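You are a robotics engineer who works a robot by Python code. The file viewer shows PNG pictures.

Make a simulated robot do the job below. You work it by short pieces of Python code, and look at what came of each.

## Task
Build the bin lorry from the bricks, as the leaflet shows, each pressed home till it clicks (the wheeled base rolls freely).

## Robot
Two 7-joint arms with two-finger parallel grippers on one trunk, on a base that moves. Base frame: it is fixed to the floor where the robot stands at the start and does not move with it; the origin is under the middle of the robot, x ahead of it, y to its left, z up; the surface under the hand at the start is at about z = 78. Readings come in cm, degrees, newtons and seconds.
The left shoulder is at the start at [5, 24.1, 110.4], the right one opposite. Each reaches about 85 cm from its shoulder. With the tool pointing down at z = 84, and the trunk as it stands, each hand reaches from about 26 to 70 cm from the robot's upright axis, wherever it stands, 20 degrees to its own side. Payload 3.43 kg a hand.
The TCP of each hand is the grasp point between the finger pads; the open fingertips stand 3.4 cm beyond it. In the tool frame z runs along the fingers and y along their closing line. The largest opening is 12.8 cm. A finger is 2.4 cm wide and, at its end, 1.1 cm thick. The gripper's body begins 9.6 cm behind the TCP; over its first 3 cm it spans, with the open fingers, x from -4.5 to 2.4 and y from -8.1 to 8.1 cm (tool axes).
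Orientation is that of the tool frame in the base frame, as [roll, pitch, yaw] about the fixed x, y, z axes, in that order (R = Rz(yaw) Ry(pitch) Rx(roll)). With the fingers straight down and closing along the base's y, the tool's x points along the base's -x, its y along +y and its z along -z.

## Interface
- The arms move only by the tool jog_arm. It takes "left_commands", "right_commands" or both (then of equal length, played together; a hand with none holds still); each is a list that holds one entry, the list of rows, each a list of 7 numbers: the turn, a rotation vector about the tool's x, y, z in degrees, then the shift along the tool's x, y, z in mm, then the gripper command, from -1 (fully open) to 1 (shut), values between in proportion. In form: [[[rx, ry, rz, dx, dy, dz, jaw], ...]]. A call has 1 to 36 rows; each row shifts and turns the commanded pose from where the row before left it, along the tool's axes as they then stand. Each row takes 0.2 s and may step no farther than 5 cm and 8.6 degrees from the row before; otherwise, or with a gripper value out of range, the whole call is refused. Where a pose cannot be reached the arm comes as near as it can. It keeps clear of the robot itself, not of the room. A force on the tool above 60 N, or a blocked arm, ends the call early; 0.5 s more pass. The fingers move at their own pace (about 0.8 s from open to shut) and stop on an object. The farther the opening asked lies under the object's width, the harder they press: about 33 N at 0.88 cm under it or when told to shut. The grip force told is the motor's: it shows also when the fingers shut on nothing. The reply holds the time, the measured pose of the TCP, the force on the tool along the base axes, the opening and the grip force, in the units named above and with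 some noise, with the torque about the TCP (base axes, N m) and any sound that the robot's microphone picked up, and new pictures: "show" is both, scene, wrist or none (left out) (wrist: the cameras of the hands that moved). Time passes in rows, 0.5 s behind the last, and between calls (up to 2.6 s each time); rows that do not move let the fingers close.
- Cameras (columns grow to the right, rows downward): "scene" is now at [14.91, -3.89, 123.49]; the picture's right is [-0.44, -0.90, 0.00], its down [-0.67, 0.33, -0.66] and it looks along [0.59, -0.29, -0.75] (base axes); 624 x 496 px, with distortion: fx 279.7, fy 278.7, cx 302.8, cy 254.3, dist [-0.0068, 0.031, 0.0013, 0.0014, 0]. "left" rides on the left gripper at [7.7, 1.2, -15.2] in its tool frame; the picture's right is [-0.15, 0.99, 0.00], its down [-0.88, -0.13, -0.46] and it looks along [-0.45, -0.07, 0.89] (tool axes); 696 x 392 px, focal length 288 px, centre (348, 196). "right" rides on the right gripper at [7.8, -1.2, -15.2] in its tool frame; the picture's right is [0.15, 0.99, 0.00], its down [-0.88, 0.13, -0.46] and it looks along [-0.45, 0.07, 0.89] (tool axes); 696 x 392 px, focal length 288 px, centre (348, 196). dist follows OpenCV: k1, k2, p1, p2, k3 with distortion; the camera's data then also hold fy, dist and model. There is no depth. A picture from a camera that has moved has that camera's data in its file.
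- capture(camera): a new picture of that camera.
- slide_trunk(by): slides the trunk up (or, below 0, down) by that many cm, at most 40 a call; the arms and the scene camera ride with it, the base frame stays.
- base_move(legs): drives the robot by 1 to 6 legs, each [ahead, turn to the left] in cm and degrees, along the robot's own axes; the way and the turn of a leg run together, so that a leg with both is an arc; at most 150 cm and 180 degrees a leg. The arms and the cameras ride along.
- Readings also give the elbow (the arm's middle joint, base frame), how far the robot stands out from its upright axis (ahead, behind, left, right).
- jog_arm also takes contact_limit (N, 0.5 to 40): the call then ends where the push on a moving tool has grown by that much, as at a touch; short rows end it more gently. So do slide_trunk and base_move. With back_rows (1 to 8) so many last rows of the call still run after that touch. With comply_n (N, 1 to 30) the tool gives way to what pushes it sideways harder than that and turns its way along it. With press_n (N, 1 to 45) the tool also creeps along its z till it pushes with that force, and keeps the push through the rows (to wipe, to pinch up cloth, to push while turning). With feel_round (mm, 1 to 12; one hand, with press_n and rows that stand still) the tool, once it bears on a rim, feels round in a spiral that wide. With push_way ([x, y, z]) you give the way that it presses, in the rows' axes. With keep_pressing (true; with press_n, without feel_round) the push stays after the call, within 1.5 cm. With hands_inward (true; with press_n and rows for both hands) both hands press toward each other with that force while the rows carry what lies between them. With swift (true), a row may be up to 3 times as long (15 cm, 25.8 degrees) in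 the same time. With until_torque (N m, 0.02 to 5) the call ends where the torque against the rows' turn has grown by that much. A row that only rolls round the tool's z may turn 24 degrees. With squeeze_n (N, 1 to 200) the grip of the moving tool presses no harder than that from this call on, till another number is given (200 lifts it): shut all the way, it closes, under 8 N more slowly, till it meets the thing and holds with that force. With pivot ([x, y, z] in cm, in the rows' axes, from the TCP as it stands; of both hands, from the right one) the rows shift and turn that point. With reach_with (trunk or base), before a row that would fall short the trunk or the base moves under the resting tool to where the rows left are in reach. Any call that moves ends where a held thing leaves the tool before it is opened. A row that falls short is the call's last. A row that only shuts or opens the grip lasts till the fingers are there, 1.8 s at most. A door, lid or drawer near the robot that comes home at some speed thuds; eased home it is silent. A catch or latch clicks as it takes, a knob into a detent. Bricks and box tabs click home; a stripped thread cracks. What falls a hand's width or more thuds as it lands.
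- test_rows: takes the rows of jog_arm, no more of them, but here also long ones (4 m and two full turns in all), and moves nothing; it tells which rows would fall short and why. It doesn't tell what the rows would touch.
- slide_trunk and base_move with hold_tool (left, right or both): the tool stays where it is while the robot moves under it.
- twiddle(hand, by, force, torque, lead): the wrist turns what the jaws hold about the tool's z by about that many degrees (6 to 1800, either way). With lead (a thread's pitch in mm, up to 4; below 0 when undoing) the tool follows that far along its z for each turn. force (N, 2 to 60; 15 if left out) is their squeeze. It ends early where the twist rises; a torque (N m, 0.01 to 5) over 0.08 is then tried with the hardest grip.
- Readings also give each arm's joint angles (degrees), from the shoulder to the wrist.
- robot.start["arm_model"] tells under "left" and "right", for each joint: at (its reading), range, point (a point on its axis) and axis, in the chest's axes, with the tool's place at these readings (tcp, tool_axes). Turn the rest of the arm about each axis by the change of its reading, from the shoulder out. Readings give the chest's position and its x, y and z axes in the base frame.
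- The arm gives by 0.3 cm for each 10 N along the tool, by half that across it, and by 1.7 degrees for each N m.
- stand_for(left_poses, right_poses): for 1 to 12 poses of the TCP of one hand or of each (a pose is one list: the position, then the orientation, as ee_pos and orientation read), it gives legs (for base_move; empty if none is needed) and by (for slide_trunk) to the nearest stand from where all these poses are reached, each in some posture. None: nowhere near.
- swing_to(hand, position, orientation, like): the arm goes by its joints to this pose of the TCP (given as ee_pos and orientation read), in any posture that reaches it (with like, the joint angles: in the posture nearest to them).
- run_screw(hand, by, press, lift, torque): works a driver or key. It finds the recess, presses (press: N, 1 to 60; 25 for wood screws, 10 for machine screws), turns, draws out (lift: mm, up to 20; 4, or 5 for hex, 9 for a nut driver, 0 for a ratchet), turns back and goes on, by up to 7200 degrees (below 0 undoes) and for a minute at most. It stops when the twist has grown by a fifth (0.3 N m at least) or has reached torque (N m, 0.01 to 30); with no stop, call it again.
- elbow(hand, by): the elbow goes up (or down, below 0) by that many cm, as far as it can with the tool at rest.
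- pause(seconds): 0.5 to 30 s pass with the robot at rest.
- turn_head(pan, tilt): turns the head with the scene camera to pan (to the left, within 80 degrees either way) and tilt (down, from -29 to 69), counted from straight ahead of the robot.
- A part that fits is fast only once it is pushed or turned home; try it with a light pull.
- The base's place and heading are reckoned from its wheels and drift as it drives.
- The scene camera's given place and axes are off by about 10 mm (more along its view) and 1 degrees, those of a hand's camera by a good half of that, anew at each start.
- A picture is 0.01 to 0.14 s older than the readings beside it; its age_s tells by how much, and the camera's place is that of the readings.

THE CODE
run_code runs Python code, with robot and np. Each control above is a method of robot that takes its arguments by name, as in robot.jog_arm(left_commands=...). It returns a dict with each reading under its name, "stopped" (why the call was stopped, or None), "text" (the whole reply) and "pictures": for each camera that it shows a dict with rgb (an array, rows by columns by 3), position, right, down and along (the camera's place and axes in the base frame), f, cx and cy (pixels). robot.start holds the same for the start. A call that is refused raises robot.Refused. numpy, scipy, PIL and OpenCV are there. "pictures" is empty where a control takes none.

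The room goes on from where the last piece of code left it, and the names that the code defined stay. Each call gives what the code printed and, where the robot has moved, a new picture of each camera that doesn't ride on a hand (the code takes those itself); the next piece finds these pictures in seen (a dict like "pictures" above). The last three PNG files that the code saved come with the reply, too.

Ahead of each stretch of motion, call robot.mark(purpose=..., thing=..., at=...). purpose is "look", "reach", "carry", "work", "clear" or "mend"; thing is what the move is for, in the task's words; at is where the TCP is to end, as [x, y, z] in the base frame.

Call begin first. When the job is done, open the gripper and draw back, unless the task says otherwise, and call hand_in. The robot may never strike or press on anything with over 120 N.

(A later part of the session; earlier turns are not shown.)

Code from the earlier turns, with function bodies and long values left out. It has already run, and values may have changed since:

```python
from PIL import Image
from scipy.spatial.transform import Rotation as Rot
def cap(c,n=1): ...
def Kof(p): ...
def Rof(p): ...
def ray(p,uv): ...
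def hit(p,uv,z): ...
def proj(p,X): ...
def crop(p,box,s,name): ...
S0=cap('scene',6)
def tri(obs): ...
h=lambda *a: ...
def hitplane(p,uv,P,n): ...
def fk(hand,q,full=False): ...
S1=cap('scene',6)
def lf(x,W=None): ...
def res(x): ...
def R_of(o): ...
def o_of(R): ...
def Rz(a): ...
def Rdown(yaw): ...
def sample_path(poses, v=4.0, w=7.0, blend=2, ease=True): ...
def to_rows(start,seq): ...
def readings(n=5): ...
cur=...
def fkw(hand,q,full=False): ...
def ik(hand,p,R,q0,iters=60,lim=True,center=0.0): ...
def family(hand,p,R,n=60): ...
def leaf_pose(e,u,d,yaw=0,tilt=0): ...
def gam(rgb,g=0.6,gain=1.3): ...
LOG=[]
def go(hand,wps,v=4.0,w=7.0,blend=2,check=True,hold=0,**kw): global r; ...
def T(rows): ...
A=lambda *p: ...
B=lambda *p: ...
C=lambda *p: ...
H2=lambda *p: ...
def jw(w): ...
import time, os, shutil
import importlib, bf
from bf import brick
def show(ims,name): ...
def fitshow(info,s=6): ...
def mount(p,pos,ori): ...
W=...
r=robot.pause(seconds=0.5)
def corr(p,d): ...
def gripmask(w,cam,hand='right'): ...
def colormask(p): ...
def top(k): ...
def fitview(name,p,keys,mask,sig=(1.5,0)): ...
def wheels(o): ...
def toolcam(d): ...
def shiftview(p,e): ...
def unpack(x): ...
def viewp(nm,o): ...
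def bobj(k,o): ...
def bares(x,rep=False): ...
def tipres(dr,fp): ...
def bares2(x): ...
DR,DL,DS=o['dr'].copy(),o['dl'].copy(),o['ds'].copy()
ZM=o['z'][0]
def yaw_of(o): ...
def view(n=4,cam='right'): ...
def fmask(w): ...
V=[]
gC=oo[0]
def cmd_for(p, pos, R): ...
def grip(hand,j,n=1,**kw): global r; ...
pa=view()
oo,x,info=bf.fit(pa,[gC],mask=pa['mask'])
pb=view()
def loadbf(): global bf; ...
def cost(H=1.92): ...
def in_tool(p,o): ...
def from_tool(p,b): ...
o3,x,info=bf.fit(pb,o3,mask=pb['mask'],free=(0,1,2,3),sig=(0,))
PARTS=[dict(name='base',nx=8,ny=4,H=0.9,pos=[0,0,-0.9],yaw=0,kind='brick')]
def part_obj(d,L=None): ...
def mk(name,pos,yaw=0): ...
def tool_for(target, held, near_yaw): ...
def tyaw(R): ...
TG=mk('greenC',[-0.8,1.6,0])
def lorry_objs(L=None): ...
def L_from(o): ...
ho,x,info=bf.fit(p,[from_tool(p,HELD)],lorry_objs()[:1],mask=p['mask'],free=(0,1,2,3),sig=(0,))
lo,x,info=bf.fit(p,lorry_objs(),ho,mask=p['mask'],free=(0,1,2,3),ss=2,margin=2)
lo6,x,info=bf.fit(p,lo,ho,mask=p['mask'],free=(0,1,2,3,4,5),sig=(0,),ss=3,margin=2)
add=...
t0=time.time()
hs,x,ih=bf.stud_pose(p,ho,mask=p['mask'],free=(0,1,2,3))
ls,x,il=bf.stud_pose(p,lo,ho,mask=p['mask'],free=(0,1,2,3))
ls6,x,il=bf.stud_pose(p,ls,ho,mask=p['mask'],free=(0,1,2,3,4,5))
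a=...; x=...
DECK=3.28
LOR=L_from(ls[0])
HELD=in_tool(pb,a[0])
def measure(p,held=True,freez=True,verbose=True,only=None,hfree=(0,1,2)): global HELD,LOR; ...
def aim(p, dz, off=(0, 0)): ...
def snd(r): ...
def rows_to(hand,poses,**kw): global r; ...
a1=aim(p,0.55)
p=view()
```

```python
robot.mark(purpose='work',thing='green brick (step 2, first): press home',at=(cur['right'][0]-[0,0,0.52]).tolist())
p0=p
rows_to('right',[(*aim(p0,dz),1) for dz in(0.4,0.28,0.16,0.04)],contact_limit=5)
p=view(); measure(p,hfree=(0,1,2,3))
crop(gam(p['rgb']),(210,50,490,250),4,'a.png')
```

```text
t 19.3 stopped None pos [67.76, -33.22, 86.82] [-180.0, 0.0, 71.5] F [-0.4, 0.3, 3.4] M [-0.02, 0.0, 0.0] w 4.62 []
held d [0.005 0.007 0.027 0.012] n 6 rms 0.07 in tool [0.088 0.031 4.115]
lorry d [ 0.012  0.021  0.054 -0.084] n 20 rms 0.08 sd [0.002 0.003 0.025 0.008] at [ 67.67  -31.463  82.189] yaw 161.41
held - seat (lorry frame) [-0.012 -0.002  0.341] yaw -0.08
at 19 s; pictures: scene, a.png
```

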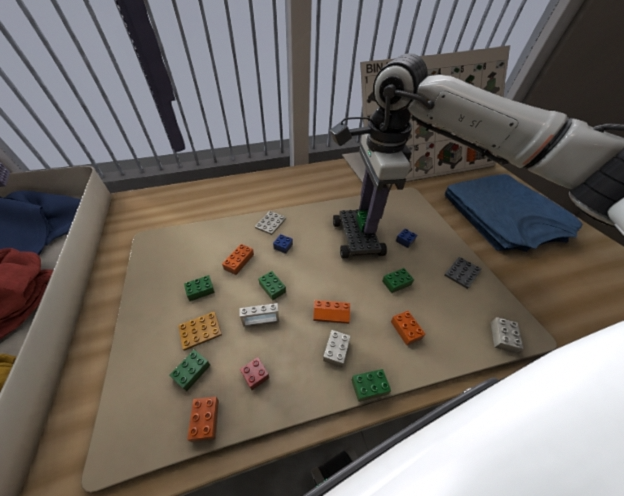

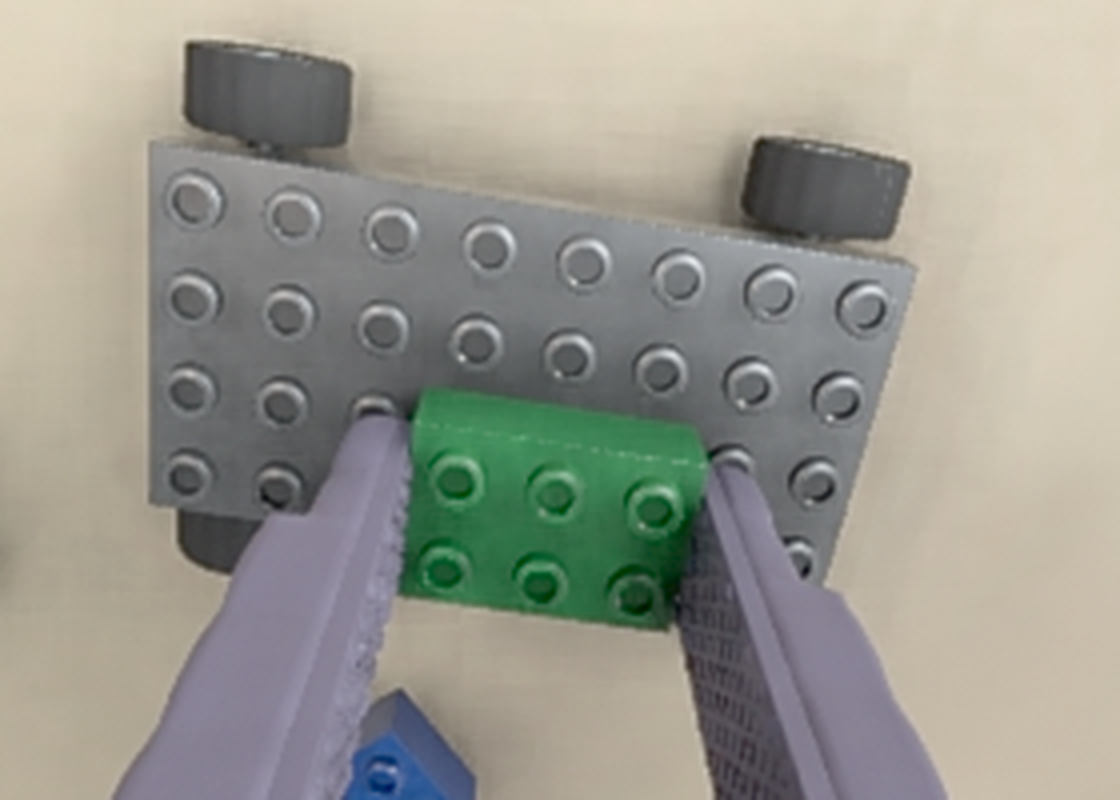

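```python
def press(n,rows=6,j=1,**kw):
    global r
    r=robot.jog_arm(right_commands=[[[0,0,0,0,0,0,float(j)]]*rows],press_n=n,**kw); LOG.append(r)
    print('t',r['clock'],'stopped',r['stopped'],'pos',r['right_ee_pos'],r['right_orientation'],'F',r['right_force'],'M',r['right_wrist_torque'],'w',r['right_gripper_width'],snd(r))
    return r
press(20)
p=view(); measure(p,hfree=(0,1,2,3))
print(r['text'])
```

```text
t 20.7 stopped None pos [67.9, -33.31, 86.34] [179.6, -0.1, 71.5] F [-0.7, -2.5, 18.0] M [-0.04, 0.08, 0.01] w 4.62 ['heard: click']
held d [ 0.008  0.014 -0.017  0.027] n 6 rms 0.08 in tool [0.096 0.032 4.1  ]
lorry d [ 0.041 -0.021  0.036 -0.111] n 20 rms 0.11 sd [0.002 0.003 0.023 0.008] at [ 67.699 -31.505  82.163] yaw 161.39
held - seat (lorry frame) [-0.014 -0.013  0.03 ] yaw -0.13
clock: 20.7
left_ee_pos: [60.75, 5.57, 113.88]
left_orientation: [-179.9, 0.1, -177.1]
left_force: [-0.7, -0.3, 0.3]
left_mean force: [0.05, 0.17, -0.07]
left_wrist_torque: [-0.05, -0.03, 0.01]
left_gripper_width: 12.79
left_grasp_force: 0.0
left_joint angles: [126.1, 11.2, -92.5, 71.7, -57.2, 104.8, -115.7]
left_elbow: [45.58, 29.9, 128.95]
right_ee_pos: [67.9, -33.31, 86.34]
right_orientation: [179.6, -0.1, 71.5]
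right_force: [-0.7, -2.5, 18.0]
right_mean force: [-0.44, -1.75, 15.02]
right_wrist_torque: [-0.04, 0.08, 0.01]
right_gripper_width: 4.62
right_grasp_force: 32.9
right_joint angles: [69.1, 57.1, -62.1, 90.8, -101.3, 99.9, -38.8]
right_elbow: [41.62, -47.64, 104.92]
right joints allow a turn about the tool's z of: [210.0, -130.0]
trunk travel left (down, up): [-27.7, 12.4]
robot x, y, heading: [17.14, 0.68, 2.7]
stands out: [56.0, 28.0, 34.4, 56.0]
chest position: [17.03, 0.42, 110.56]
chest axes: [[0.9989, 0.0479, 0.0016], [-0.0479, 0.9989, -0.001], [-0.0016, 0.0009, 1.0]]
head pan, tilt: [-26.2, 48.8]
heard: click
at 21 s; pictures: scene
```

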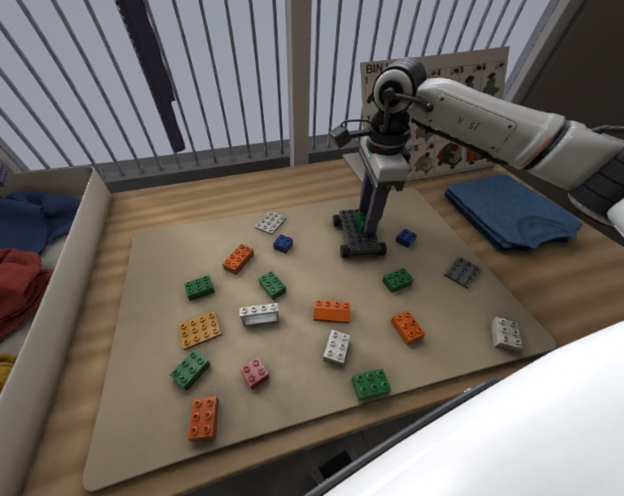

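```python
r=robot.pause(seconds=0.5); print(r['right_ee_pos'],r['right_orientation'],r['right_force'],r.get('right_mean force'),r['right_wrist_torque'])
```

```text
[67.9, -33.31, 86.34] [179.6, 0.0, 71.5] [-0.6, -1.4, 19.2] [-0.89, -1.74, 18.23] [-0.08, 0.09, 0.03]
at 21 s; pictures: scene
```

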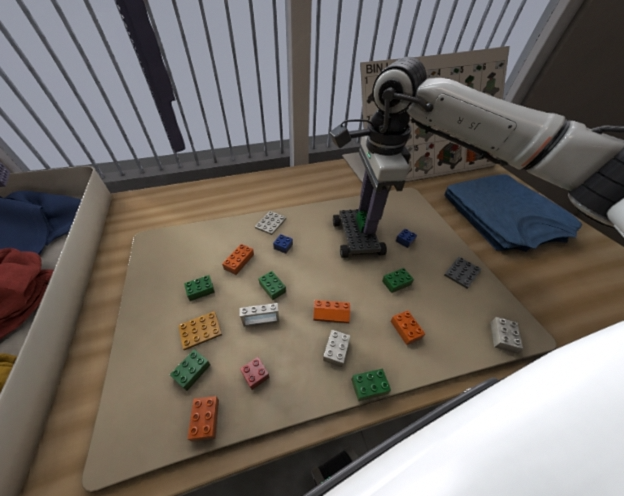

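```python
robot.mark(purpose='clear',thing='green brick (step 2, first)',at=[67.8,-33.3,91])
def jog(rows,**kw):
    global r
    r=robot.jog_arm(right_commands=[[[float(v) for v in x] for x in rows]],**kw); LOG.append(r)
    print('t',r['clock'],'stopped',r['stopped'],'pos',r['right_ee_pos'],r['right_orientation'],'F',r['right_force'],'M',r['right_wrist_torque'],'w',r['right_gripper_width'],snd(r))
    return r
jog([[0,0,0,0,0,-3,1]])
```

```text
t 21.8 stopped None pos [67.85, -33.28, 86.33] [179.7, -0.1, 71.5] F [-0.4, -1.8, 12.8] M [-0.06, 0.0, -0.01] w 4.62 []
at 22 s; pictures: scene
```

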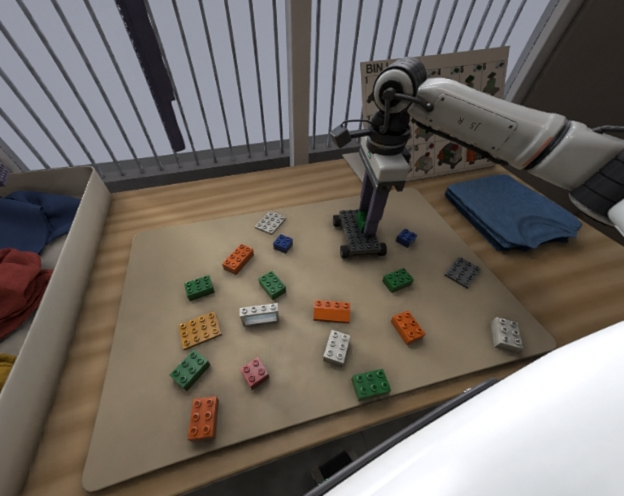

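```python
jog([[0,0,0,0,0,-6.5,1],[0,0,0,0,0,0,jw(6.2)],[0,0,0,0,0,-12,jw(6.2)],[0,0,0,0,0,-22,jw(6.2)],[0,0,0,0,0,-12,jw(6.2)]])
c=cur['right']; cur['right']=(np.array([c[0][0],c[0][1],r['right_ee_pos'][2]+0.1]),c[1],jw(6.2)); print(cur['right'][0])
PARTS.append(TG)
p=view(); L=measure(p,held=False); LOR=L
for nm in('base','greenC'):
    ls,x,il=bf.stud_pose(p,lorry_objs(),mask=p['mask'],free=(0,1,2,3),only=[nm],cen=LOR['t']); print(nm,x,il['n'],il['rms'])
Image.fromarray(bf.overlay(p,lorry_objs(),[210,30,490,230],4)).save('a.png')
```

```text
t 24.3 stopped None pos [68.03, -33.11, 90.89] [-179.8, -0.2, 71.4] F [-0.2, -0.4, 0.0] M [0.01, 0.01, -0.04] w 6.27 []
[ 67.882 -33.221  90.99 ]
lorry d [-0.011 -0.022  0.11  -0.099] n 29 rms 0.10 sd [0.002 0.003 0.026 0.01 ] at [ 67.645 -31.506  82.174] yaw 161.47
base [ 0.    -0.001  0.014 -0.003  0.     0.   ] 23 0.09611881207158379
greenC [ 0.005  0.003 -0.186  0.01   0.     0.   ] 6 0.07567384088779898
at 24 s; pictures: scene, a.png
```

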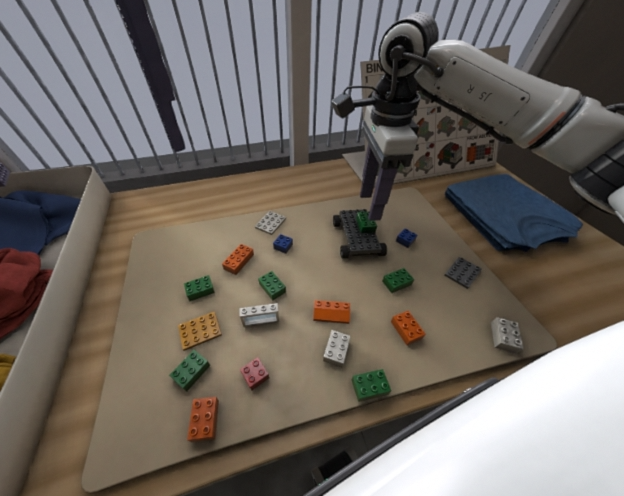

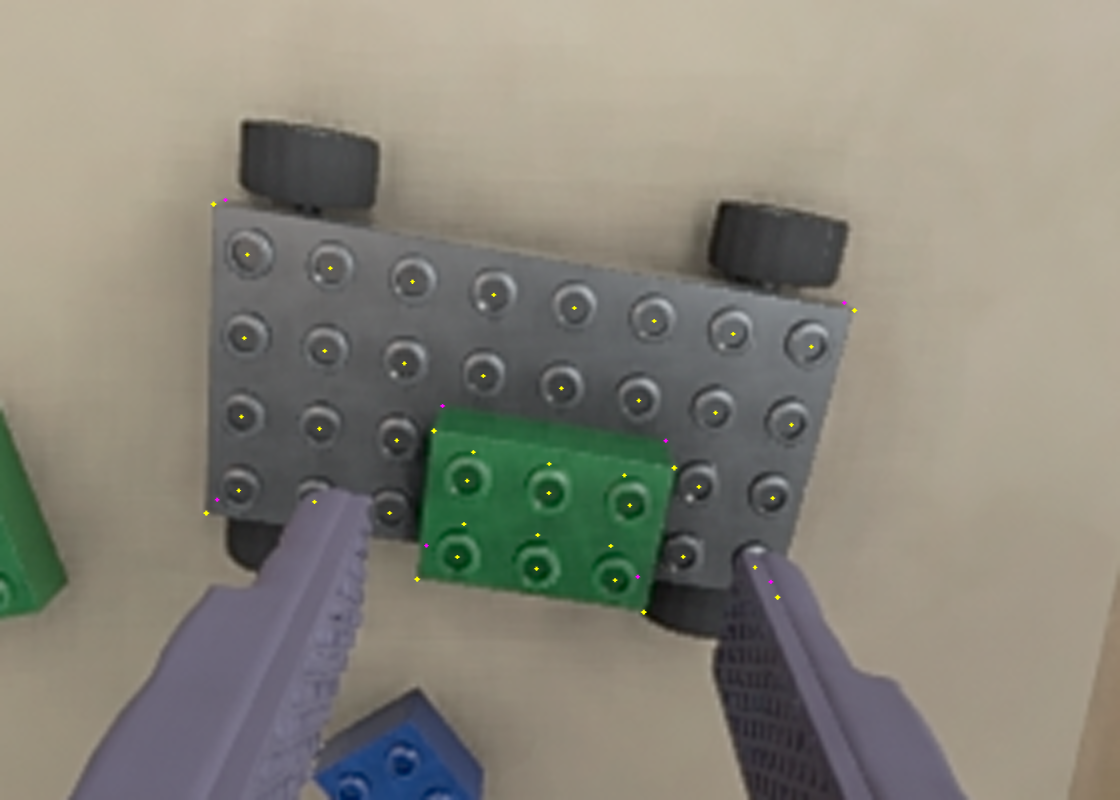

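```python
DECK=3.2; LOR['t'][2]=ZM+DECK
LOOSE={k:dict(v) for k,v in W.items() if k not in('base','greenC')}
def sdist(o,X):
    l=(X-o['t'])@o['R']; a,b=bf.half(o)+0.03; H=o['H']+(0 if o['kind']=='mask' else 0.45)
    d=np.abs(l-[0,0,H/2])-[a,b,H/2]
    return np.linalg.norm(np.maximum(d,0),axis=1)+np.minimum(d.max(1),0)
def finger_pts(w):
    P=[]
    for s in(-1,1):
        for z,th in((3.4,1.1),(2.6,1.1),(1.8,1.2),(1,1.2),(0,1.3),(-1,2.),(-2.5,2.2),(-4,2.3),(-6,2.4),(-8,2.5)):
            P+=[[x,s*(w/2+y),z] for x in(-1.2,-.4,.4,1.2) for y in(0,th/2,th)]
    P+=[[x,y,-9.6] for x in(-4.5,-1,2.4) for y in np.linspace(-8.1,8.1,9)]
    return np.array(P)
def held_pts(b):
    a,c=bf.half(b); return np.array([[x,y,z] for x in np.linspace(-a,a,7) for y in np.linspace(-c,c,5) for z in(0,b['H']/2)])@b['R'].T+b['t']
def clearance(start,seq,held=None,skip=(),wfix=None):
    obs=[o for k,o in LOOSE.items() if k not in skip]+[o for o in lorry_objs() if o['name'] not in skip]
    out=[]; prev=start
    for s in seq:
        best=(99,'')
        for t in(0.33,0.67,1):
            pp=prev[0]*(1-t)+s[0]*t; R=prev[1]@Rot.from_rotvec(Rot.from_matrix(prev[1].T@s[1]).as_rotvec()*t).as_matrix()
            w=wfix or 6.4*(1-(prev[2]*(1-t)+s[2]*t)); P=finger_pts(w)
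            if held is not None: P=np.r_[P,held_pts(held)]
            X=pp+P@R.T
            for o in obs:
                if np.linalg.norm(o['t'][:2]-pp[:2])<18: best=min(best,(round(float(sdist(o,X).min()),2),o['name'] or 'wheel'))
        out.append(best); prev=s
    return out
def yawpath(p0,y0,p1,y1,j0,j1):
    n=int(np.ceil(abs(y1-y0)/80)) or 1
    return [(p0+(p1-p0)*k/n,Rdown(y0+(y1-y0)*k/n),j0+(j1-j0)*k/n) for k in range(1,n+1)]
def curyaw(ref=-130): return (tyaw(cur['right'][1])-ref+180)%360-180+ref
def lorry_top(): return max(o['t'][2]+o['H']+.45 for o in lorry_objs())
def plan(wps,**kw):
    seq=sample_path([cur['right']]+wps,kw.get('v',4.0),kw.get('w',7.5),kw.get('blend',1.6)); return seq
def run(seq,left=None,hold=0,**kw):
    global r
    seq=list(seq)+[seq[-1]]*hold
    while seq:
        part,seq=seq[:36],seq[36:]
        a={'right_commands':[to_rows(cur['right'],part)]}
        if left is not None:
            lp=(list(left)+[left[-1]]*36)[:len(part)]; a['left_commands']=[to_rows(cur['left'],lp)]
        t=robot.test_rows(**a)
        if 'short' in t['text']: raise RuntimeError(t['text'])
        r=robot.jog_arm(**a,**kw); LOG.append(r); cur['right']=part[-1]
        if left is not None: cur['left']=lp[-1]; left=None
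        print('rows',len(part),'t',r['clock'],'stopped',r['stopped'],'pos',r['right_ee_pos'],'err',(np.array(r['right_ee_pos'])-part[-1][0]).round(2),np.degrees(Rot.from_matrix(R_of(r['right_orientation'])@part[-1][1].T).as_rotvec()).round(1),'F',r['right_force'],'w',r['right_gripper_width'],r['right_grasp_force'],'q',r['right_joint angles'],snd(r))
        if r['stopped']: raise RuntimeError('stopped: '+str(r['stopped']))
    return r
def reach_wps(name,ty,wopen,tip,ztrav=None,off=(0,0),pre=None):
    o=LOOSE[name]; c=cur['right']; tp=np.r_[o['t'][:2]+(o['R']@[off[0],off[1],0])[:2],ZM+tip+3.4]
    z0=max(c[0][2],(ztrav or lorry_top()+1.5)+3.4)
    p0=np.r_[c[0][:2],z0]; wps=[]
    if z0>c[0][2]+0.2: wps.append((p0,c[1],c[2]))
    # stay high while over the lorry, then slant down to just above the brick
    p1=np.r_[tp[:2],max(ZM+3.4+5.5,min(z0,z0-0.5*(np.linalg.norm(tp[:2]-p0[:2])-14)))]
    wps+=yawpath(p0,curyaw(),p1,ty,c[2],jw(wopen))
    wps.append((tp,Rdown(ty),jw(wopen)))
    return wps
seq=plan(reach_wps('greenB',yaw_of(LOOSE['greenB'])-90,6.2,0.75))
print(clearance(cur['right'],seq))
lseq=sample_path([cur['left'],(np.array([49.,33,114]),Rdown(25),-1)],4,7)
print(len(seq),len(lseq))
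n=max(len(seq),len(lseq))
print(robot.test_rows(right_commands=[to_rows(cur['right'],(seq+[seq[-1]]*n)[:n])],left_commands=[to_rows(cur['left'],(lseq+[lseq[-1]]*n)[:n])])['text'])
print('basket rim',tri([(corr(S1,DS),H2((181,332))[0]),(corr(S0,DS),H2((134,284))[0])]))
```

```text
[(3.05, 'greenC'), (3.04, 'greenC'), (3.04, 'greenC'), (3.04, 'greenC'), (3.04, 'greenC'), (3.09, 'greenC'), (3.65, 'greenC'), (4.74, 'greenC'), (5.59, 'base'), (6.12, 'base'), (5.46, 'greenB'), (2.68, 'greenB'), (0.7, 'greenB'), (0.7, 'greenB')]
14 10
every row is in reach
basket rim (array([113.56 ,  21.77 ,  84.423]), [array([-1.2, -0.1]), array([1.1, 0.1])])
at 24 s; pictures: scene
```

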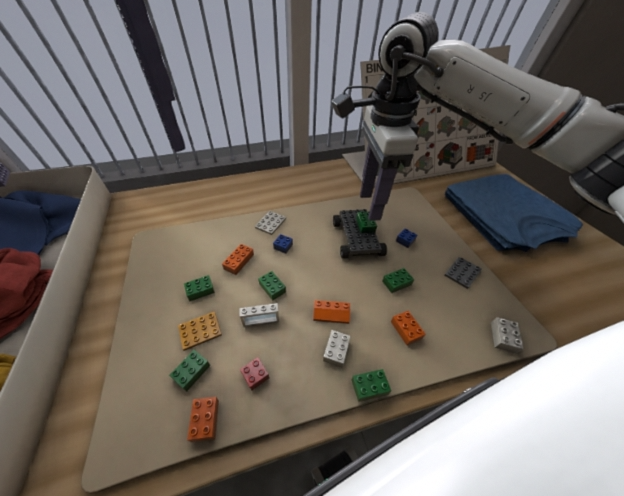

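```python
def sample_path(poses,v=4.0,w=7.0,blend=2):
    P=[];Q=[];J=[];dt=0.05
    for a,b in zip(poses[:-1],poses[1:]):
        p0,R0_,j0=a[:3];p1,R1_,j1=b[:3]; vv=b[3] if len(b)>3 else v
        rv=Rot.from_matrix(R0_.T@R1_).as_rotvec()
        T=max(np.linalg.norm(np.array(p1)-p0)/vv,np.degrees(np.linalg.norm(rv))/w,0.2)
        n=int(np.ceil(T/dt))
        for k in range(n):
            t=k/n; P.append(np.array(p0)*(1-t)+np.array(p1)*t); Q.append(R0_@Rot.from_rotvec(rv*t).as_matrix()); J.append(j0*(1-t)+j1*t)
    P.append(np.array(poses[-1][0],float));Q.append(poses[-1][1]);J.append(poses[-1][2])
    A_=np.c_[np.array(P),np.array(Q).reshape(-1,9),J]; m=max(1,int(blend/dt))
    A_=np.r_[np.repeat(A_[:1],m,0),A_,np.repeat(A_[-1:],m,0)]; ker=np.ones(m+1)/(m+1)
    B_=np.array([np.convolve(A_[:,i],ker,'valid') for i in range(A_.shape[1])]).T
    n=int(np.ceil((len(B_)-1)*dt)); out=[]
    for k in range(1,n+1):
        x=k/n*(len(B_)-1); i=min(int(x),len(B_)-2); b=B_[i]*(1-(x-i))+B_[i+1]*(x-i)
        U,_,Vt=np.linalg.svd(b[3:12].reshape(3,3)); out.append((b[:3],U@Vt,float(np.clip(b[12],-1,1))))
    return out
def reach_wps(name,ty,wopen,tip,ztrav=None,off=(0,0),zpre=5.0):
    o=LOOSE[name]; c=cur['right']; tp=np.r_[o['t'][:2]+(o['R']@[off[0],off[1],0])[:2],ZM+tip+3.4]
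    z0=max(c[0][2],(ztrav or lorry_top()+2.0)+3.4)
    p0=np.r_[c[0][:2],z0]; wps=[]
    if z0>c[0][2]+0.2: wps.append((p0,c[1],c[2],2.5))
    p1=np.r_[tp[:2],max(ZM+3.4+zpre,min(z0,z0-0.5*(np.linalg.norm(tp[:2]-p0[:2])-14)))]
    wps+=yawpath(p0,curyaw(),p1,ty,c[2],jw(wopen))
    if p1[2]>ZM+3.4+zpre+0.5: wps.append((np.r_[tp[:2],ZM+3.4+zpre],Rdown(ty),jw(wopen),3.5))
    wps.append((tp,Rdown(ty),jw(wopen),1.7))
    return wps
def look_loose(name,free=(0,1,2,3),pic=True):
    p=view(); o=LOOSE[name]
    oo,x,info=bf.fit(p,[o],mask=p['mask'],ss=2,sig=(2.5,1),iters=2,margin=2)
    oo,x,i_=bf.stud_pose(p,oo,mask=p['mask'],free=free); b=in_tool(p,oo[0])
    print(name,oo[0]['t'],'yaw %.1f'%yaw_of(oo[0]),'n',i_['n'],'rms %.2f'%i_['rms'],'in tool',b['t'],'yaw %.2f'%((yaw_of(b)+45)%90-45))
    return p,oo[0],b
def take(name,j=1,**kw):
    global HELD
    grip('right',j,**kw)
    p,o,HELD=look_loose(name); del LOOSE[name]
    return p
name='greenB'
seq=plan(reach_wps(name,yaw_of(LOOSE[name])-90,6.2,0.75)); print(min(clearance(cur['right'],seq)))
robot.mark(purpose='reach',thing='green brick (step 2, second)',at=seq[-1][0].tolist())
run(seq,left=lseq)
p,o,b=look_loose(name)
assert abs(b['t'][0])<0.4 and abs(b['t'][1])<0.4
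p=take(name)
Image.fromarray(bf.overlay(p,[from_tool(p,HELD)],[270,100,430,230],5)).save('a.png')
```

```text
(0.7, 'greenB')
rows 15 t 28.2 stopped None pos [54.05, -32.19, 83.06] err [ 0.13 -0.05 -0.07] [0.2 0.1 0.3] F [0.2, -0.4, 0.7] w 6.27 0.1 q [55.7, 77.6, -60.3, 124.1, -97.8, 90.5, 46.1] []
greenB [ 53.976 -32.244  79.15 ] yaw -89.5 n 6 rms 0.05 in tool [-0.02  -0.064  3.991] yaw 0.66
grip 29.3 None [54.05, -32.2, 83.07] F [0.7, 0.8, 0.1] w 4.66 32.5 []
greenB [ 53.983 -32.33   79.145] yaw -88.5 n 6 rms 0.09 in tool [-0.016  0.021  4.005] yaw -0.39
at 29 s; pictures: scene, a.png
```

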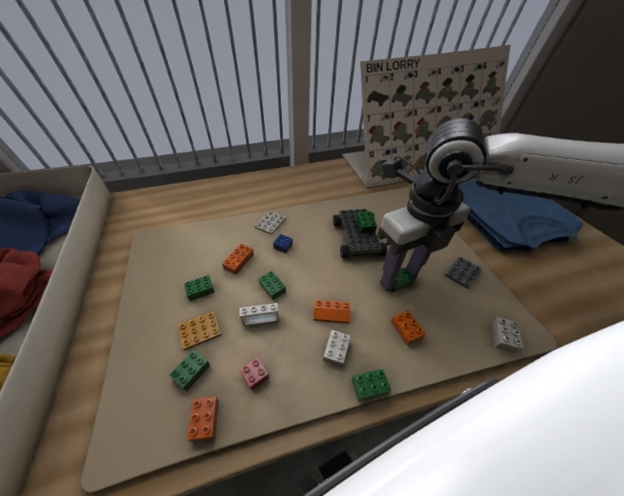

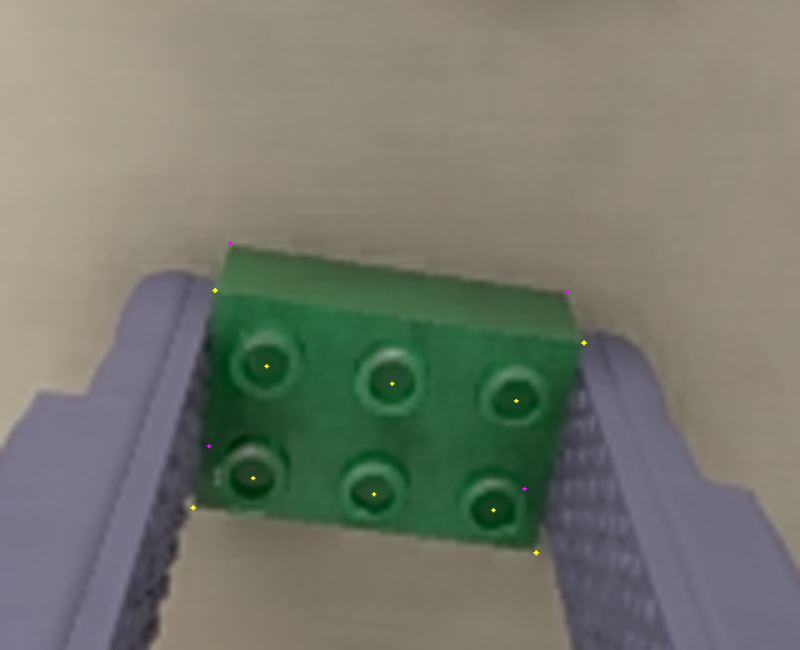

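```python
def carry(tg,near_yaw,off=(0,0),dz=0.95,ztrav=None,above=None,label='',j=1,v=4.0,dry=False):
    global TG
    TG=tg; T=part_obj(TG); tp,tR=tool_for(T,HELD,near_yaw); ty=(tyaw(tR)-near_yaw+180)%360-180+near_yaw
    tR=Rdown(ty); tp=T['t']-tR@HELD['t']; hp=tp+LOR['R']@[off[0],off[1],dz]
    c=cur['right']; hz=HELD['t'][2]
    zt=(ztrav or lorry_top()+1.3)+hz          # TCP height while over the lorry
    zt=max(zt,hp[2]+0.8)
    z0=max(ZM+hz+3.6,zt-0.45*max(0,np.linalg.norm(hp[:2]-c[0][:2])-13))
    p0=np.r_[c[0][:2],z0]; p1=np.r_[hp[:2],zt]
    wps=[(p0,c[1],j,3.0)]+yawpath(p0,curyaw(),p1,ty,j,j)
    d=np.linalg.norm(p1[:2]-p0[:2])
    if d>13 and z0<zt-0.3:
        n=4; wps=[(p0,c[1],j,3.0)]; y0=curyaw()
        for k in range(1,n+1):
            t=k/n; q=p0*(1-t)+p1*t; q[2]=z0+(zt-z0)*min(1,t*d/(d-12)); wps.append((q,Rdown(y0+(ty-y0)*t),j))
    wps.append((hp,tR,j,1.2))
    seq=plan(wps,v=v); cl=clearance(c,seq,HELD,wfix=r['right_gripper_width']); print(len(seq),cl[:2],min(cl[2:-4]),cl[-4:])
    if dry: return seq
    robot.mark(purpose='carry',thing=label,at=tp.tolist())
    run(seq,hold=1)
    p=view(); locate(p); return p
def locate(p,**kw):
    global LOR
    for it in range(3):
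        L=measure(p,verbose=True,**kw)
        if L is None: return
        d=np.linalg.norm(L['t']-LOR['t']); LOR=L
        if d<0.15: break
def pic(p,box=(200,40,500,250),s=4,name='a.png'):
    Image.fromarray(bf.overlay(p,[o for o in lorry_objs(p.get('L'))]+[dict(o,col=(0,255,255)) for o in p.get('hs',[])],list(box),s)).save(name)
p=carry(mk('greenB',[-0.8,-1.6,0]),-109,off=(0,-0.35),label='green brick (step 2, second)')
pic(p)
```

```text
16 [(4.75, 'wheel'), (4.75, 'wheel')] (1.29, 'greenC') [(0.94, 'greenC'), (0.39, 'greenC'), (0.39, 'greenC'), (0.39, 'greenC')]
rows 17 t 32.8 stopped None pos [69.07, -29.9, 87.18] err [ 0.06 -0.01  0.04] [-0.1  0.1 -0.1] F [-0.2, -0.1, 0.2] w 4.66 32.6 q [71.5, 51.7, -62.8, 89.2, -101.8, 102.1, -34.7] []
held d [ 0.007  0.012 -0.009  0.   ] n 6 rms 0.08 in tool [-0.003  0.024  4.005]
lorry d [0.074 0.031 0.114 0.032] n 10 rms 0.05 sd [0.004 0.006 0.042 0.012] at [ 67.717 -31.476  82.213] yaw 161.58
held - seat (lorry frame) [-0.149 -0.305  0.829] yaw -0.14
at 33 s; pictures: scene, a.png
```

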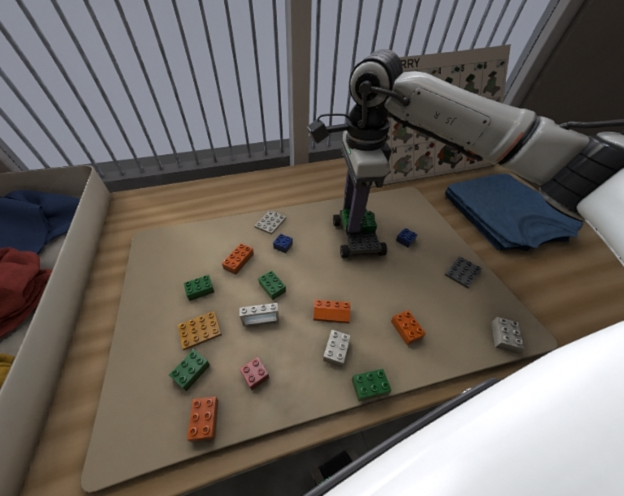

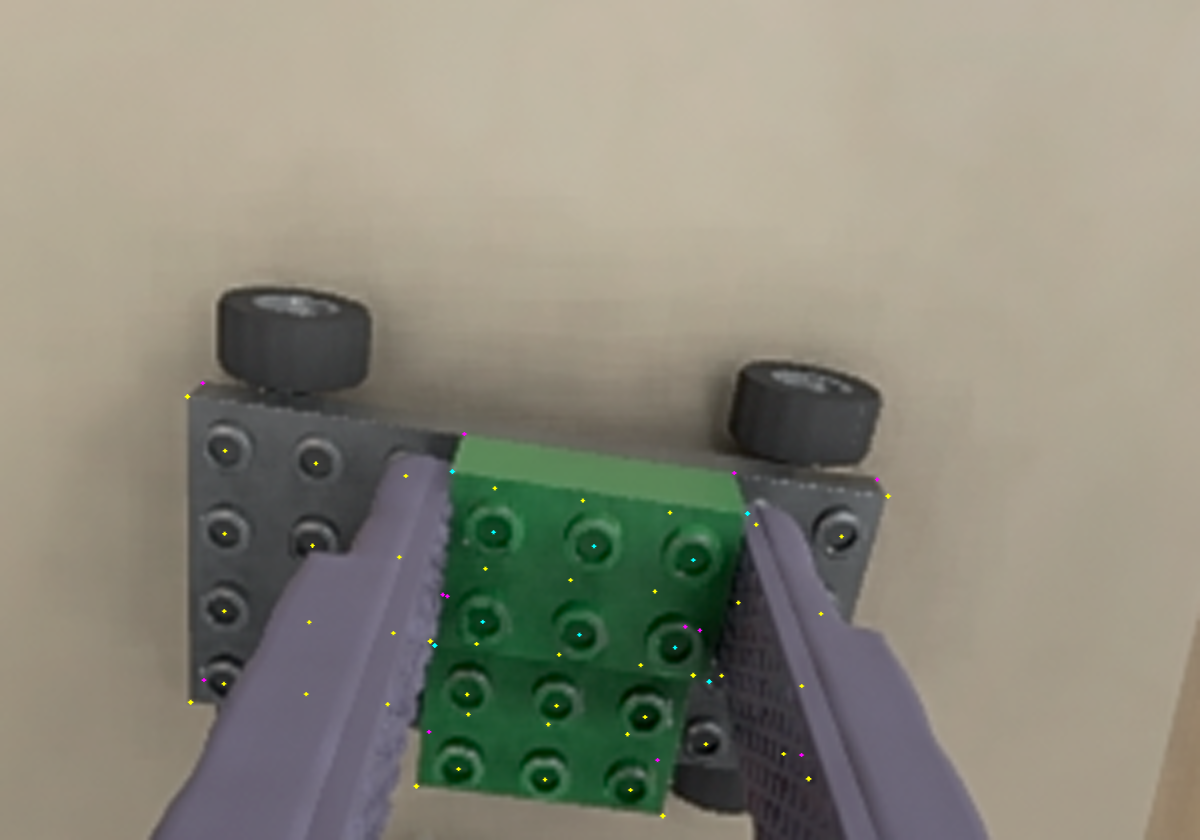

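```python
def seton(p,j=1,off=(0,0),zend=0.15):
    z=p['e'][2]; z1=max(0.62,min(z,0.62+0.5*(z-0.62)))
    zs=[z1]+[v for v in np.arange(z1-0.35,0.55,-0.35)]+[0.5,0.33,zend]
    rows_to('right',[(*aim(p,dz,off),j) for dz in zs])
    q=view(); measure(q,hfree=(0,1,2,3),verbose=True); q['z0']=zend; q['base']=p; return q
def presshome(q,depth=1.15,j=1,label='',step=0.33):
    c=cur['right']; robot.mark(purpose='work',thing=label+': press home',at=(q['pt']-[0,0,0.33]).tolist())
    n=int(np.ceil((depth+q['z0'])/step))
    rows_to('right',[(c[0]-[0,0,(depth+q['z0'])*k/n],c[1],j) for k in range(1,n+1)])
    q['z0']=-depth
    s=view(); measure(s,hfree=(0,1,2,3)); s['z0']=-depth; s['click']='click' in r['text']; return s
q=seton(p)
assert np.abs(q['e'][:2]).max()<0.08 and q['e'][2]<0.43
s=presshome(q,label='green brick (step 2, second)')
pic(s)
```

```text
t 33.9 stopped None pos [68.83, -30.11, 86.79] [180.0, 0.1, 71.0] F [-0.8, -0.4, 4.6] M [0.0, 0.01, 0.02] w 4.66 []
held d [ 0.009  0.023 -0.054  0.023] n 6 rms 0.07 in tool [0.008 0.022 3.981]
lorry d [-0.031 -0.012 -0.133  0.116] n 10 rms 0.09 sd [0.004 0.006 0.042 0.012] at [ 67.688 -31.488  82.329] yaw 161.45
held - seat (lorry frame) [-0.012 -0.04   0.375] yaw -0.13
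t 35.1 stopped None pos [68.98, -30.03, 86.27] [179.5, 0.1, 71.0] F [-0.1, -3.3, 21.3] M [-0.04, 0.15, 0.09] w 4.66 []
held d [ 0.012  0.033 -0.043  0.046] n 6 rms 0.06 in tool [0.019 0.022 3.959]
lorry d [ 0.051 -0.133 -0.163  0.122] n 10 rms 0.07 sd [0.004 0.006 0.039 0.011] at [ 67.77  -31.608  82.335] yaw 161.42
held - seat (lorry frame) [-0.007 -0.059  0.106] yaw -0.13
at 35 s; pictures: scene, a.png
```

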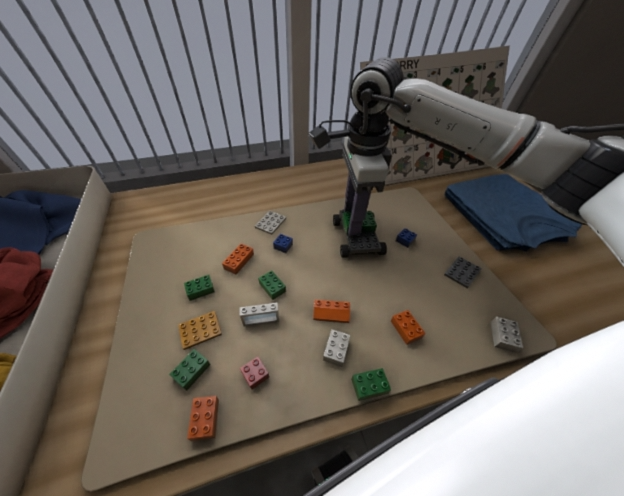

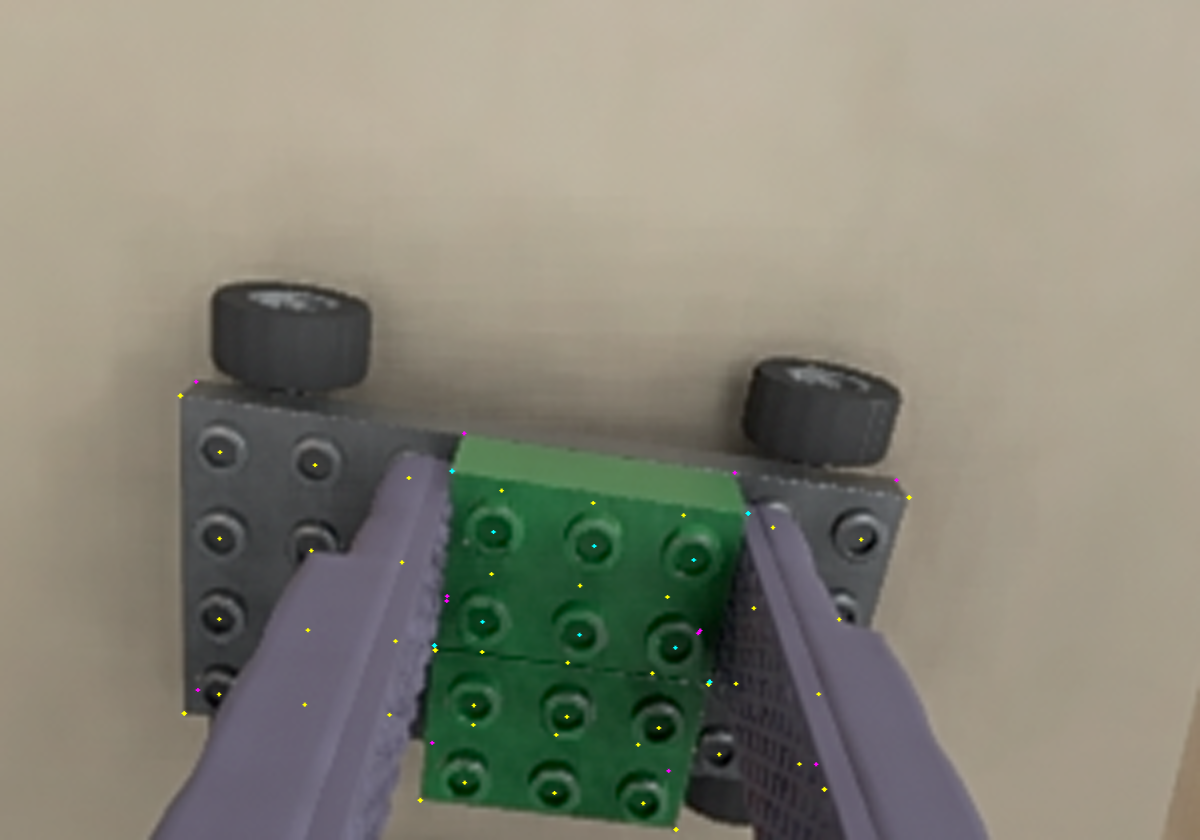

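```python
s=presshome(s,depth=1.55,label='green brick (step 2, second)',step=0.2)
```

```text
t 35.8 stopped None pos [68.98, -30.03, 86.27] [179.6, 0.1, 71.0] F [-1.2, -2.8, 29.4] M [-0.08, 0.42, 0.11] w 4.66 []
held d [ 0.011  0.024 -0.031  0.027] n 6 rms 0.07 in tool [0.01  0.024 3.978]
lorry d [ 0.045 -0.131 -0.182  0.121] n 10 rms 0.07 sd [0.003 0.006 0.04  0.011] at [ 67.765 -31.606  82.335] yaw 161.40
held - seat (lorry frame) [-0.01  -0.053  0.085] yaw -0.10
at 36 s; pictures: scene
```

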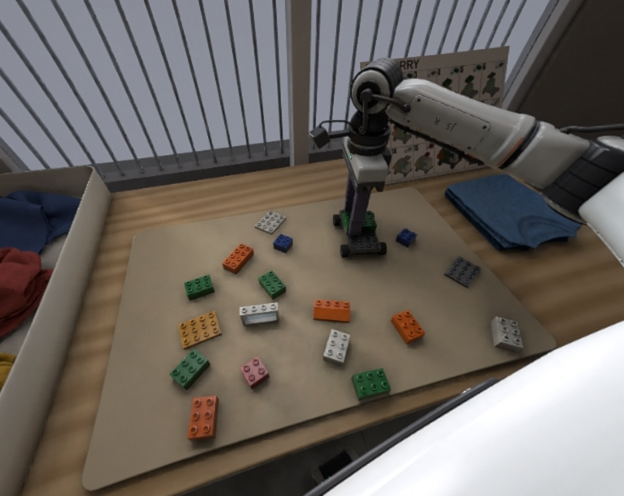

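```python
robot.mark(purpose='mend',thing='green brick (step 2, second): grip higher and press home',at=(s['pt']+[0,0,0.4]).tolist())
c=cur['right']; up=lambda d,j:(c[0]+[0,0,d],c[1],j)
rows_to('right',[up(0.8,1),up(1.5,1),up(1.5,jw(5.5)),up(2.1,jw(5.5))])
q=view(); HELD['t'][2]+=0.45; measure(q,hfree=(0,1,2,3)); 
pic(q)
```

```text
t 37.6 stopped None pos [68.77, -30.22, 86.73] [180.0, 0.0, 71.3] F [-0.3, 0.0, -0.4] M [-0.02, 0.0, -0.02] w 5.45 ['heard: click']
held d [-0.279  0.107 -0.247 -0.072] n 6 rms 0.08 in tool [-0.004 -0.278  4.526]
lorry d [-0.308  0.109 -1.046  0.103] n 7 rms 1.18 sd [0.011 0.037 0.183 0.059] at [ 67.425 -31.365  82.316] yaw 160.54
held - seat (lorry frame) [ 0.061  0.035 -0.064] yaw 0.92
at 38 s; pictures: scene, a.png
```

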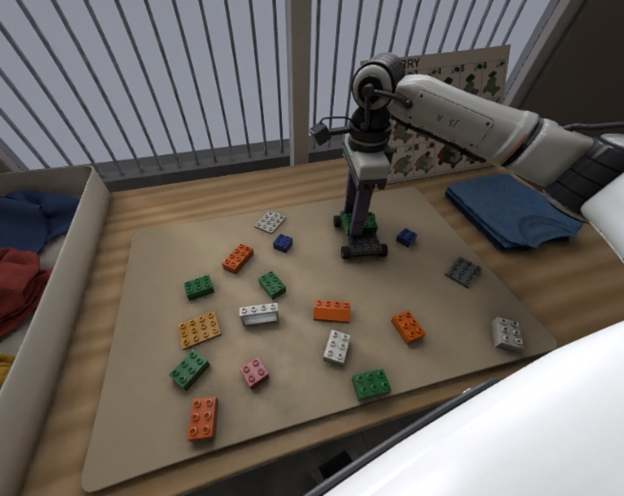

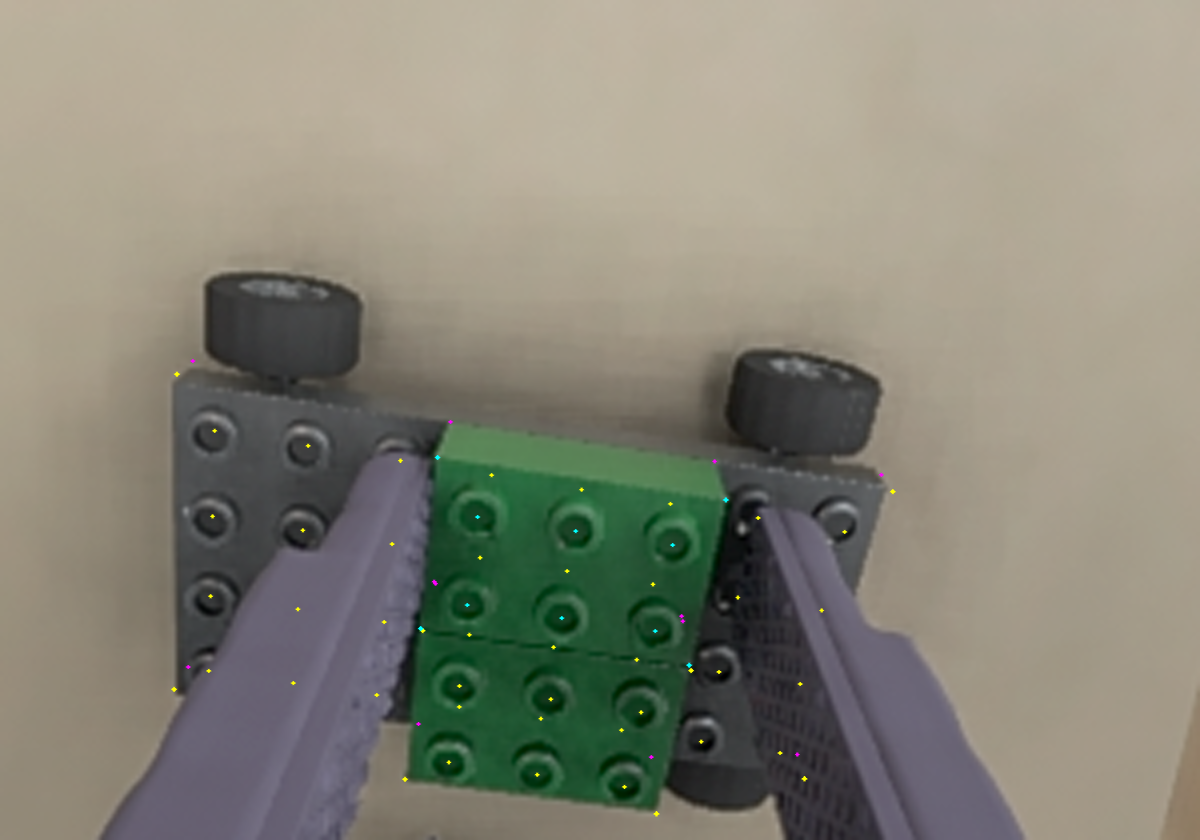

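```python
def fit_lorry(p,hs=(),only=None,free=(0,1,2,3),span=0):
    best=None
    starts=[0]+[s*d for d in np.arange(0.25,span+0.01,0.25) for s in(1,-1)]
    if span==0: starts=[0,0.25,-0.25,0.5,-0.5]
    for du in starts:
        L=dict(t=LOR['t']+LOR['R']@[du,0,0],R=LOR['R'])
        ls,x,il=bf.stud_pose(p,lorry_objs(L),hs,mask=p['mask'],free=free,only=only,rounds=3,prior=np.array([1,.5,2,.2,.5,.5])[list(free)])
        if ls is None: continue
        good=(np.linalg.norm(il['e'],axis=1)<0.4).sum(); sc=good-2*(il['n']-good)
        if best is None or sc>best[0]: best=(sc,ls,il)
        if il['rms']<0.2 and il['n']>=5 and span==0: break
    return (None,None) if best is None else best[1:]
def measure(p,held=True,verbose=True,only=None,hfree=(0,1,2),span=0):
    hs=[]
    if held:
        hs,x,ih=bf.stud_pose(p,[from_tool(p,HELD)],mask=p['mask'],free=hfree)
        if hs is None: hs=[from_tool(p,HELD)]; print('held not fitted')
        elif verbose: print('held n',ih['n'],'rms %.2f'%ih['rms'],'in tool',in_tool(p,hs[0])['t'],'(was',HELD['t'],')')
    ls,il=fit_lorry(p,hs,only,span=span)
    if ls is None: print('lorry not fitted'); return None
    L=L_from(ls[0])
    if verbose: print('lorry moved',LOR['R'].T@(L['t']-LOR['t']),'n',il['n'],'rms %.2f'%il['rms'],'sd',il['sd'],'at',L['t'],'yaw %.2f'%yaw_of(L))
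    p['L']=L;p['hs']=hs;p['il']=il
    if held:
        T=part_obj(TG,L); e=L['R'].T@(hs[0]['t']-T['t']); ey=(yaw_of(hs[0])-yaw_of(T)+45)%90-45
        p['e']=e;p['ey']=ey
        print('held - seat (lorry frame)',e,'yaw %.2f'%ey)
    return L
HELD=in_tool(q,q['hs'][0]); LOR=measure(q,hfree=(0,1,2,3))
```

```text
held n 6 rms 0.07 in tool [-0.012 -0.278  4.542] (was [-0.004 -0.278  4.526] )
lorry moved [0.341 0.041 0.036] n 10 rms 0.11 sd [0.004 0.008 0.051 0.015] at [ 67.38  -31.407  82.25 ] yaw 161.17
held - seat (lorry frame) [ 0.015 -0.003 -0.015] yaw 0.32
at 38 s; pictures: none, as the robot has not moved
```

```python
PARTS.append(TG); LOR['t'][2]=ZM+DECK
name='yellow'
for ty,wo in((yaw_of(LOOSE[name]),6.0),(yaw_of(LOOSE[name])-90,7.6)):
    seq=plan(reach_wps(name,ty,wo,0.7,zpre=5.5)); cl=clearance(cur['right'],seq,skip=[name]); print(ty,len(seq),cl)
    print(robot.test_rows(right_commands=[to_rows(cur['right'],seq)])['text'])
```

```text
-88.4844725542932 15 [(0.25, 'greenB'), (0.4, 'greenB'), (1.5, 'greenB'), (2.29, 'greenB'), (5.08, 'blueB'), (4.45, 'blueB'), (3.82, 'window'), (2.22, 'window'), (1.73, 'window'), (1.58, 'window'), (2.43, 'window'), (1.98, 'greenE'), (0.32, 'greenE'), (-0.05, 'greenE'), (-0.07, 'greenE')]
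every row is in reach
-178.4844725542932 15 [(0.25, 'greenB'), (0.41, 'greenB'), (1.52, 'greenB'), (1.88, 'greenB'), (3.82, 'greenB'), (4.33, 'greenD'), (3.8, 'window'), (2.37, 'window'), (2.02, 'window'), (2.38, 'window'), (1.46, 'window'), (1.58, 'window'), (2.16, 'window'), (1.94, 'window'), (1.61, 'window')]
every row is in reach
at 38 s; pictures: scene
```

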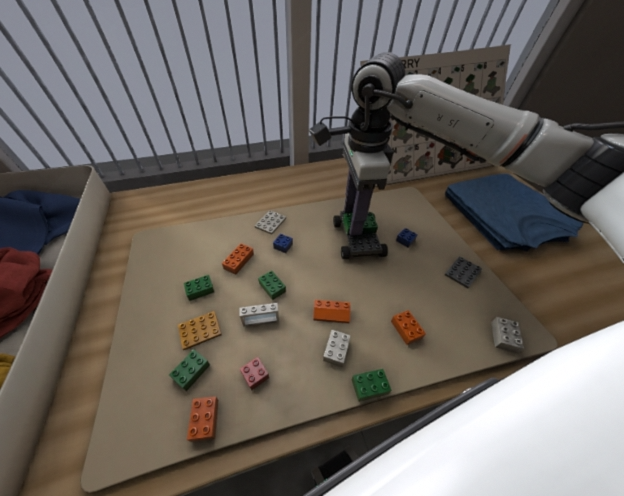

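```python
seq=plan(reach_wps(name,yaw_of(LOOSE[name])-90,7.6,0.7,zpre=6,ztrav=87)); print(clearance(cur['right'],seq))
robot.mark(purpose='reach',thing='yellow plate (step 3)',at=(seq[-1][0]-[0,0,0.6]).tolist())
run(seq)
p,o,b=look_loose(name)
Image.fromarray(bf.overlay(p,[o],[250,90,450,240],5)).save('a.png')
```

```text
[(0.25, 'greenB'), (0.39, 'greenB'), (1.74, 'greenB'), (2.22, 'greenB'), (3.29, 'greenB'), (5.21, 'greenD'), (4.67, 'greenD'), (3.31, 'window'), (2.44, 'window'), (2.52, 'window'), (2.08, 'window'), (1.79, 'window'), (2.08, 'window'), (1.64, 'yellow'), (0.62, 'yellow'), (0.6, 'yellow')]
rows 16 t 41.3 stopped None pos [59.12, 5.01, 83.03] err [-0.03 -0.04 -0.05] [-0.   0.2 -0. ] F [0.5, 0.3, -1.1] w 7.55 0.1 q [77.6, 8.1, -83.2, 89.8, -102.1, 95.0, 81.6] []
yellow [59.011  5.034 79.004] yaw -88.5 n 12 rms 0.08 in tool [ 0.087 -0.036  3.981] yaw -0.00
at 41 s; pictures: scene, a.png
```

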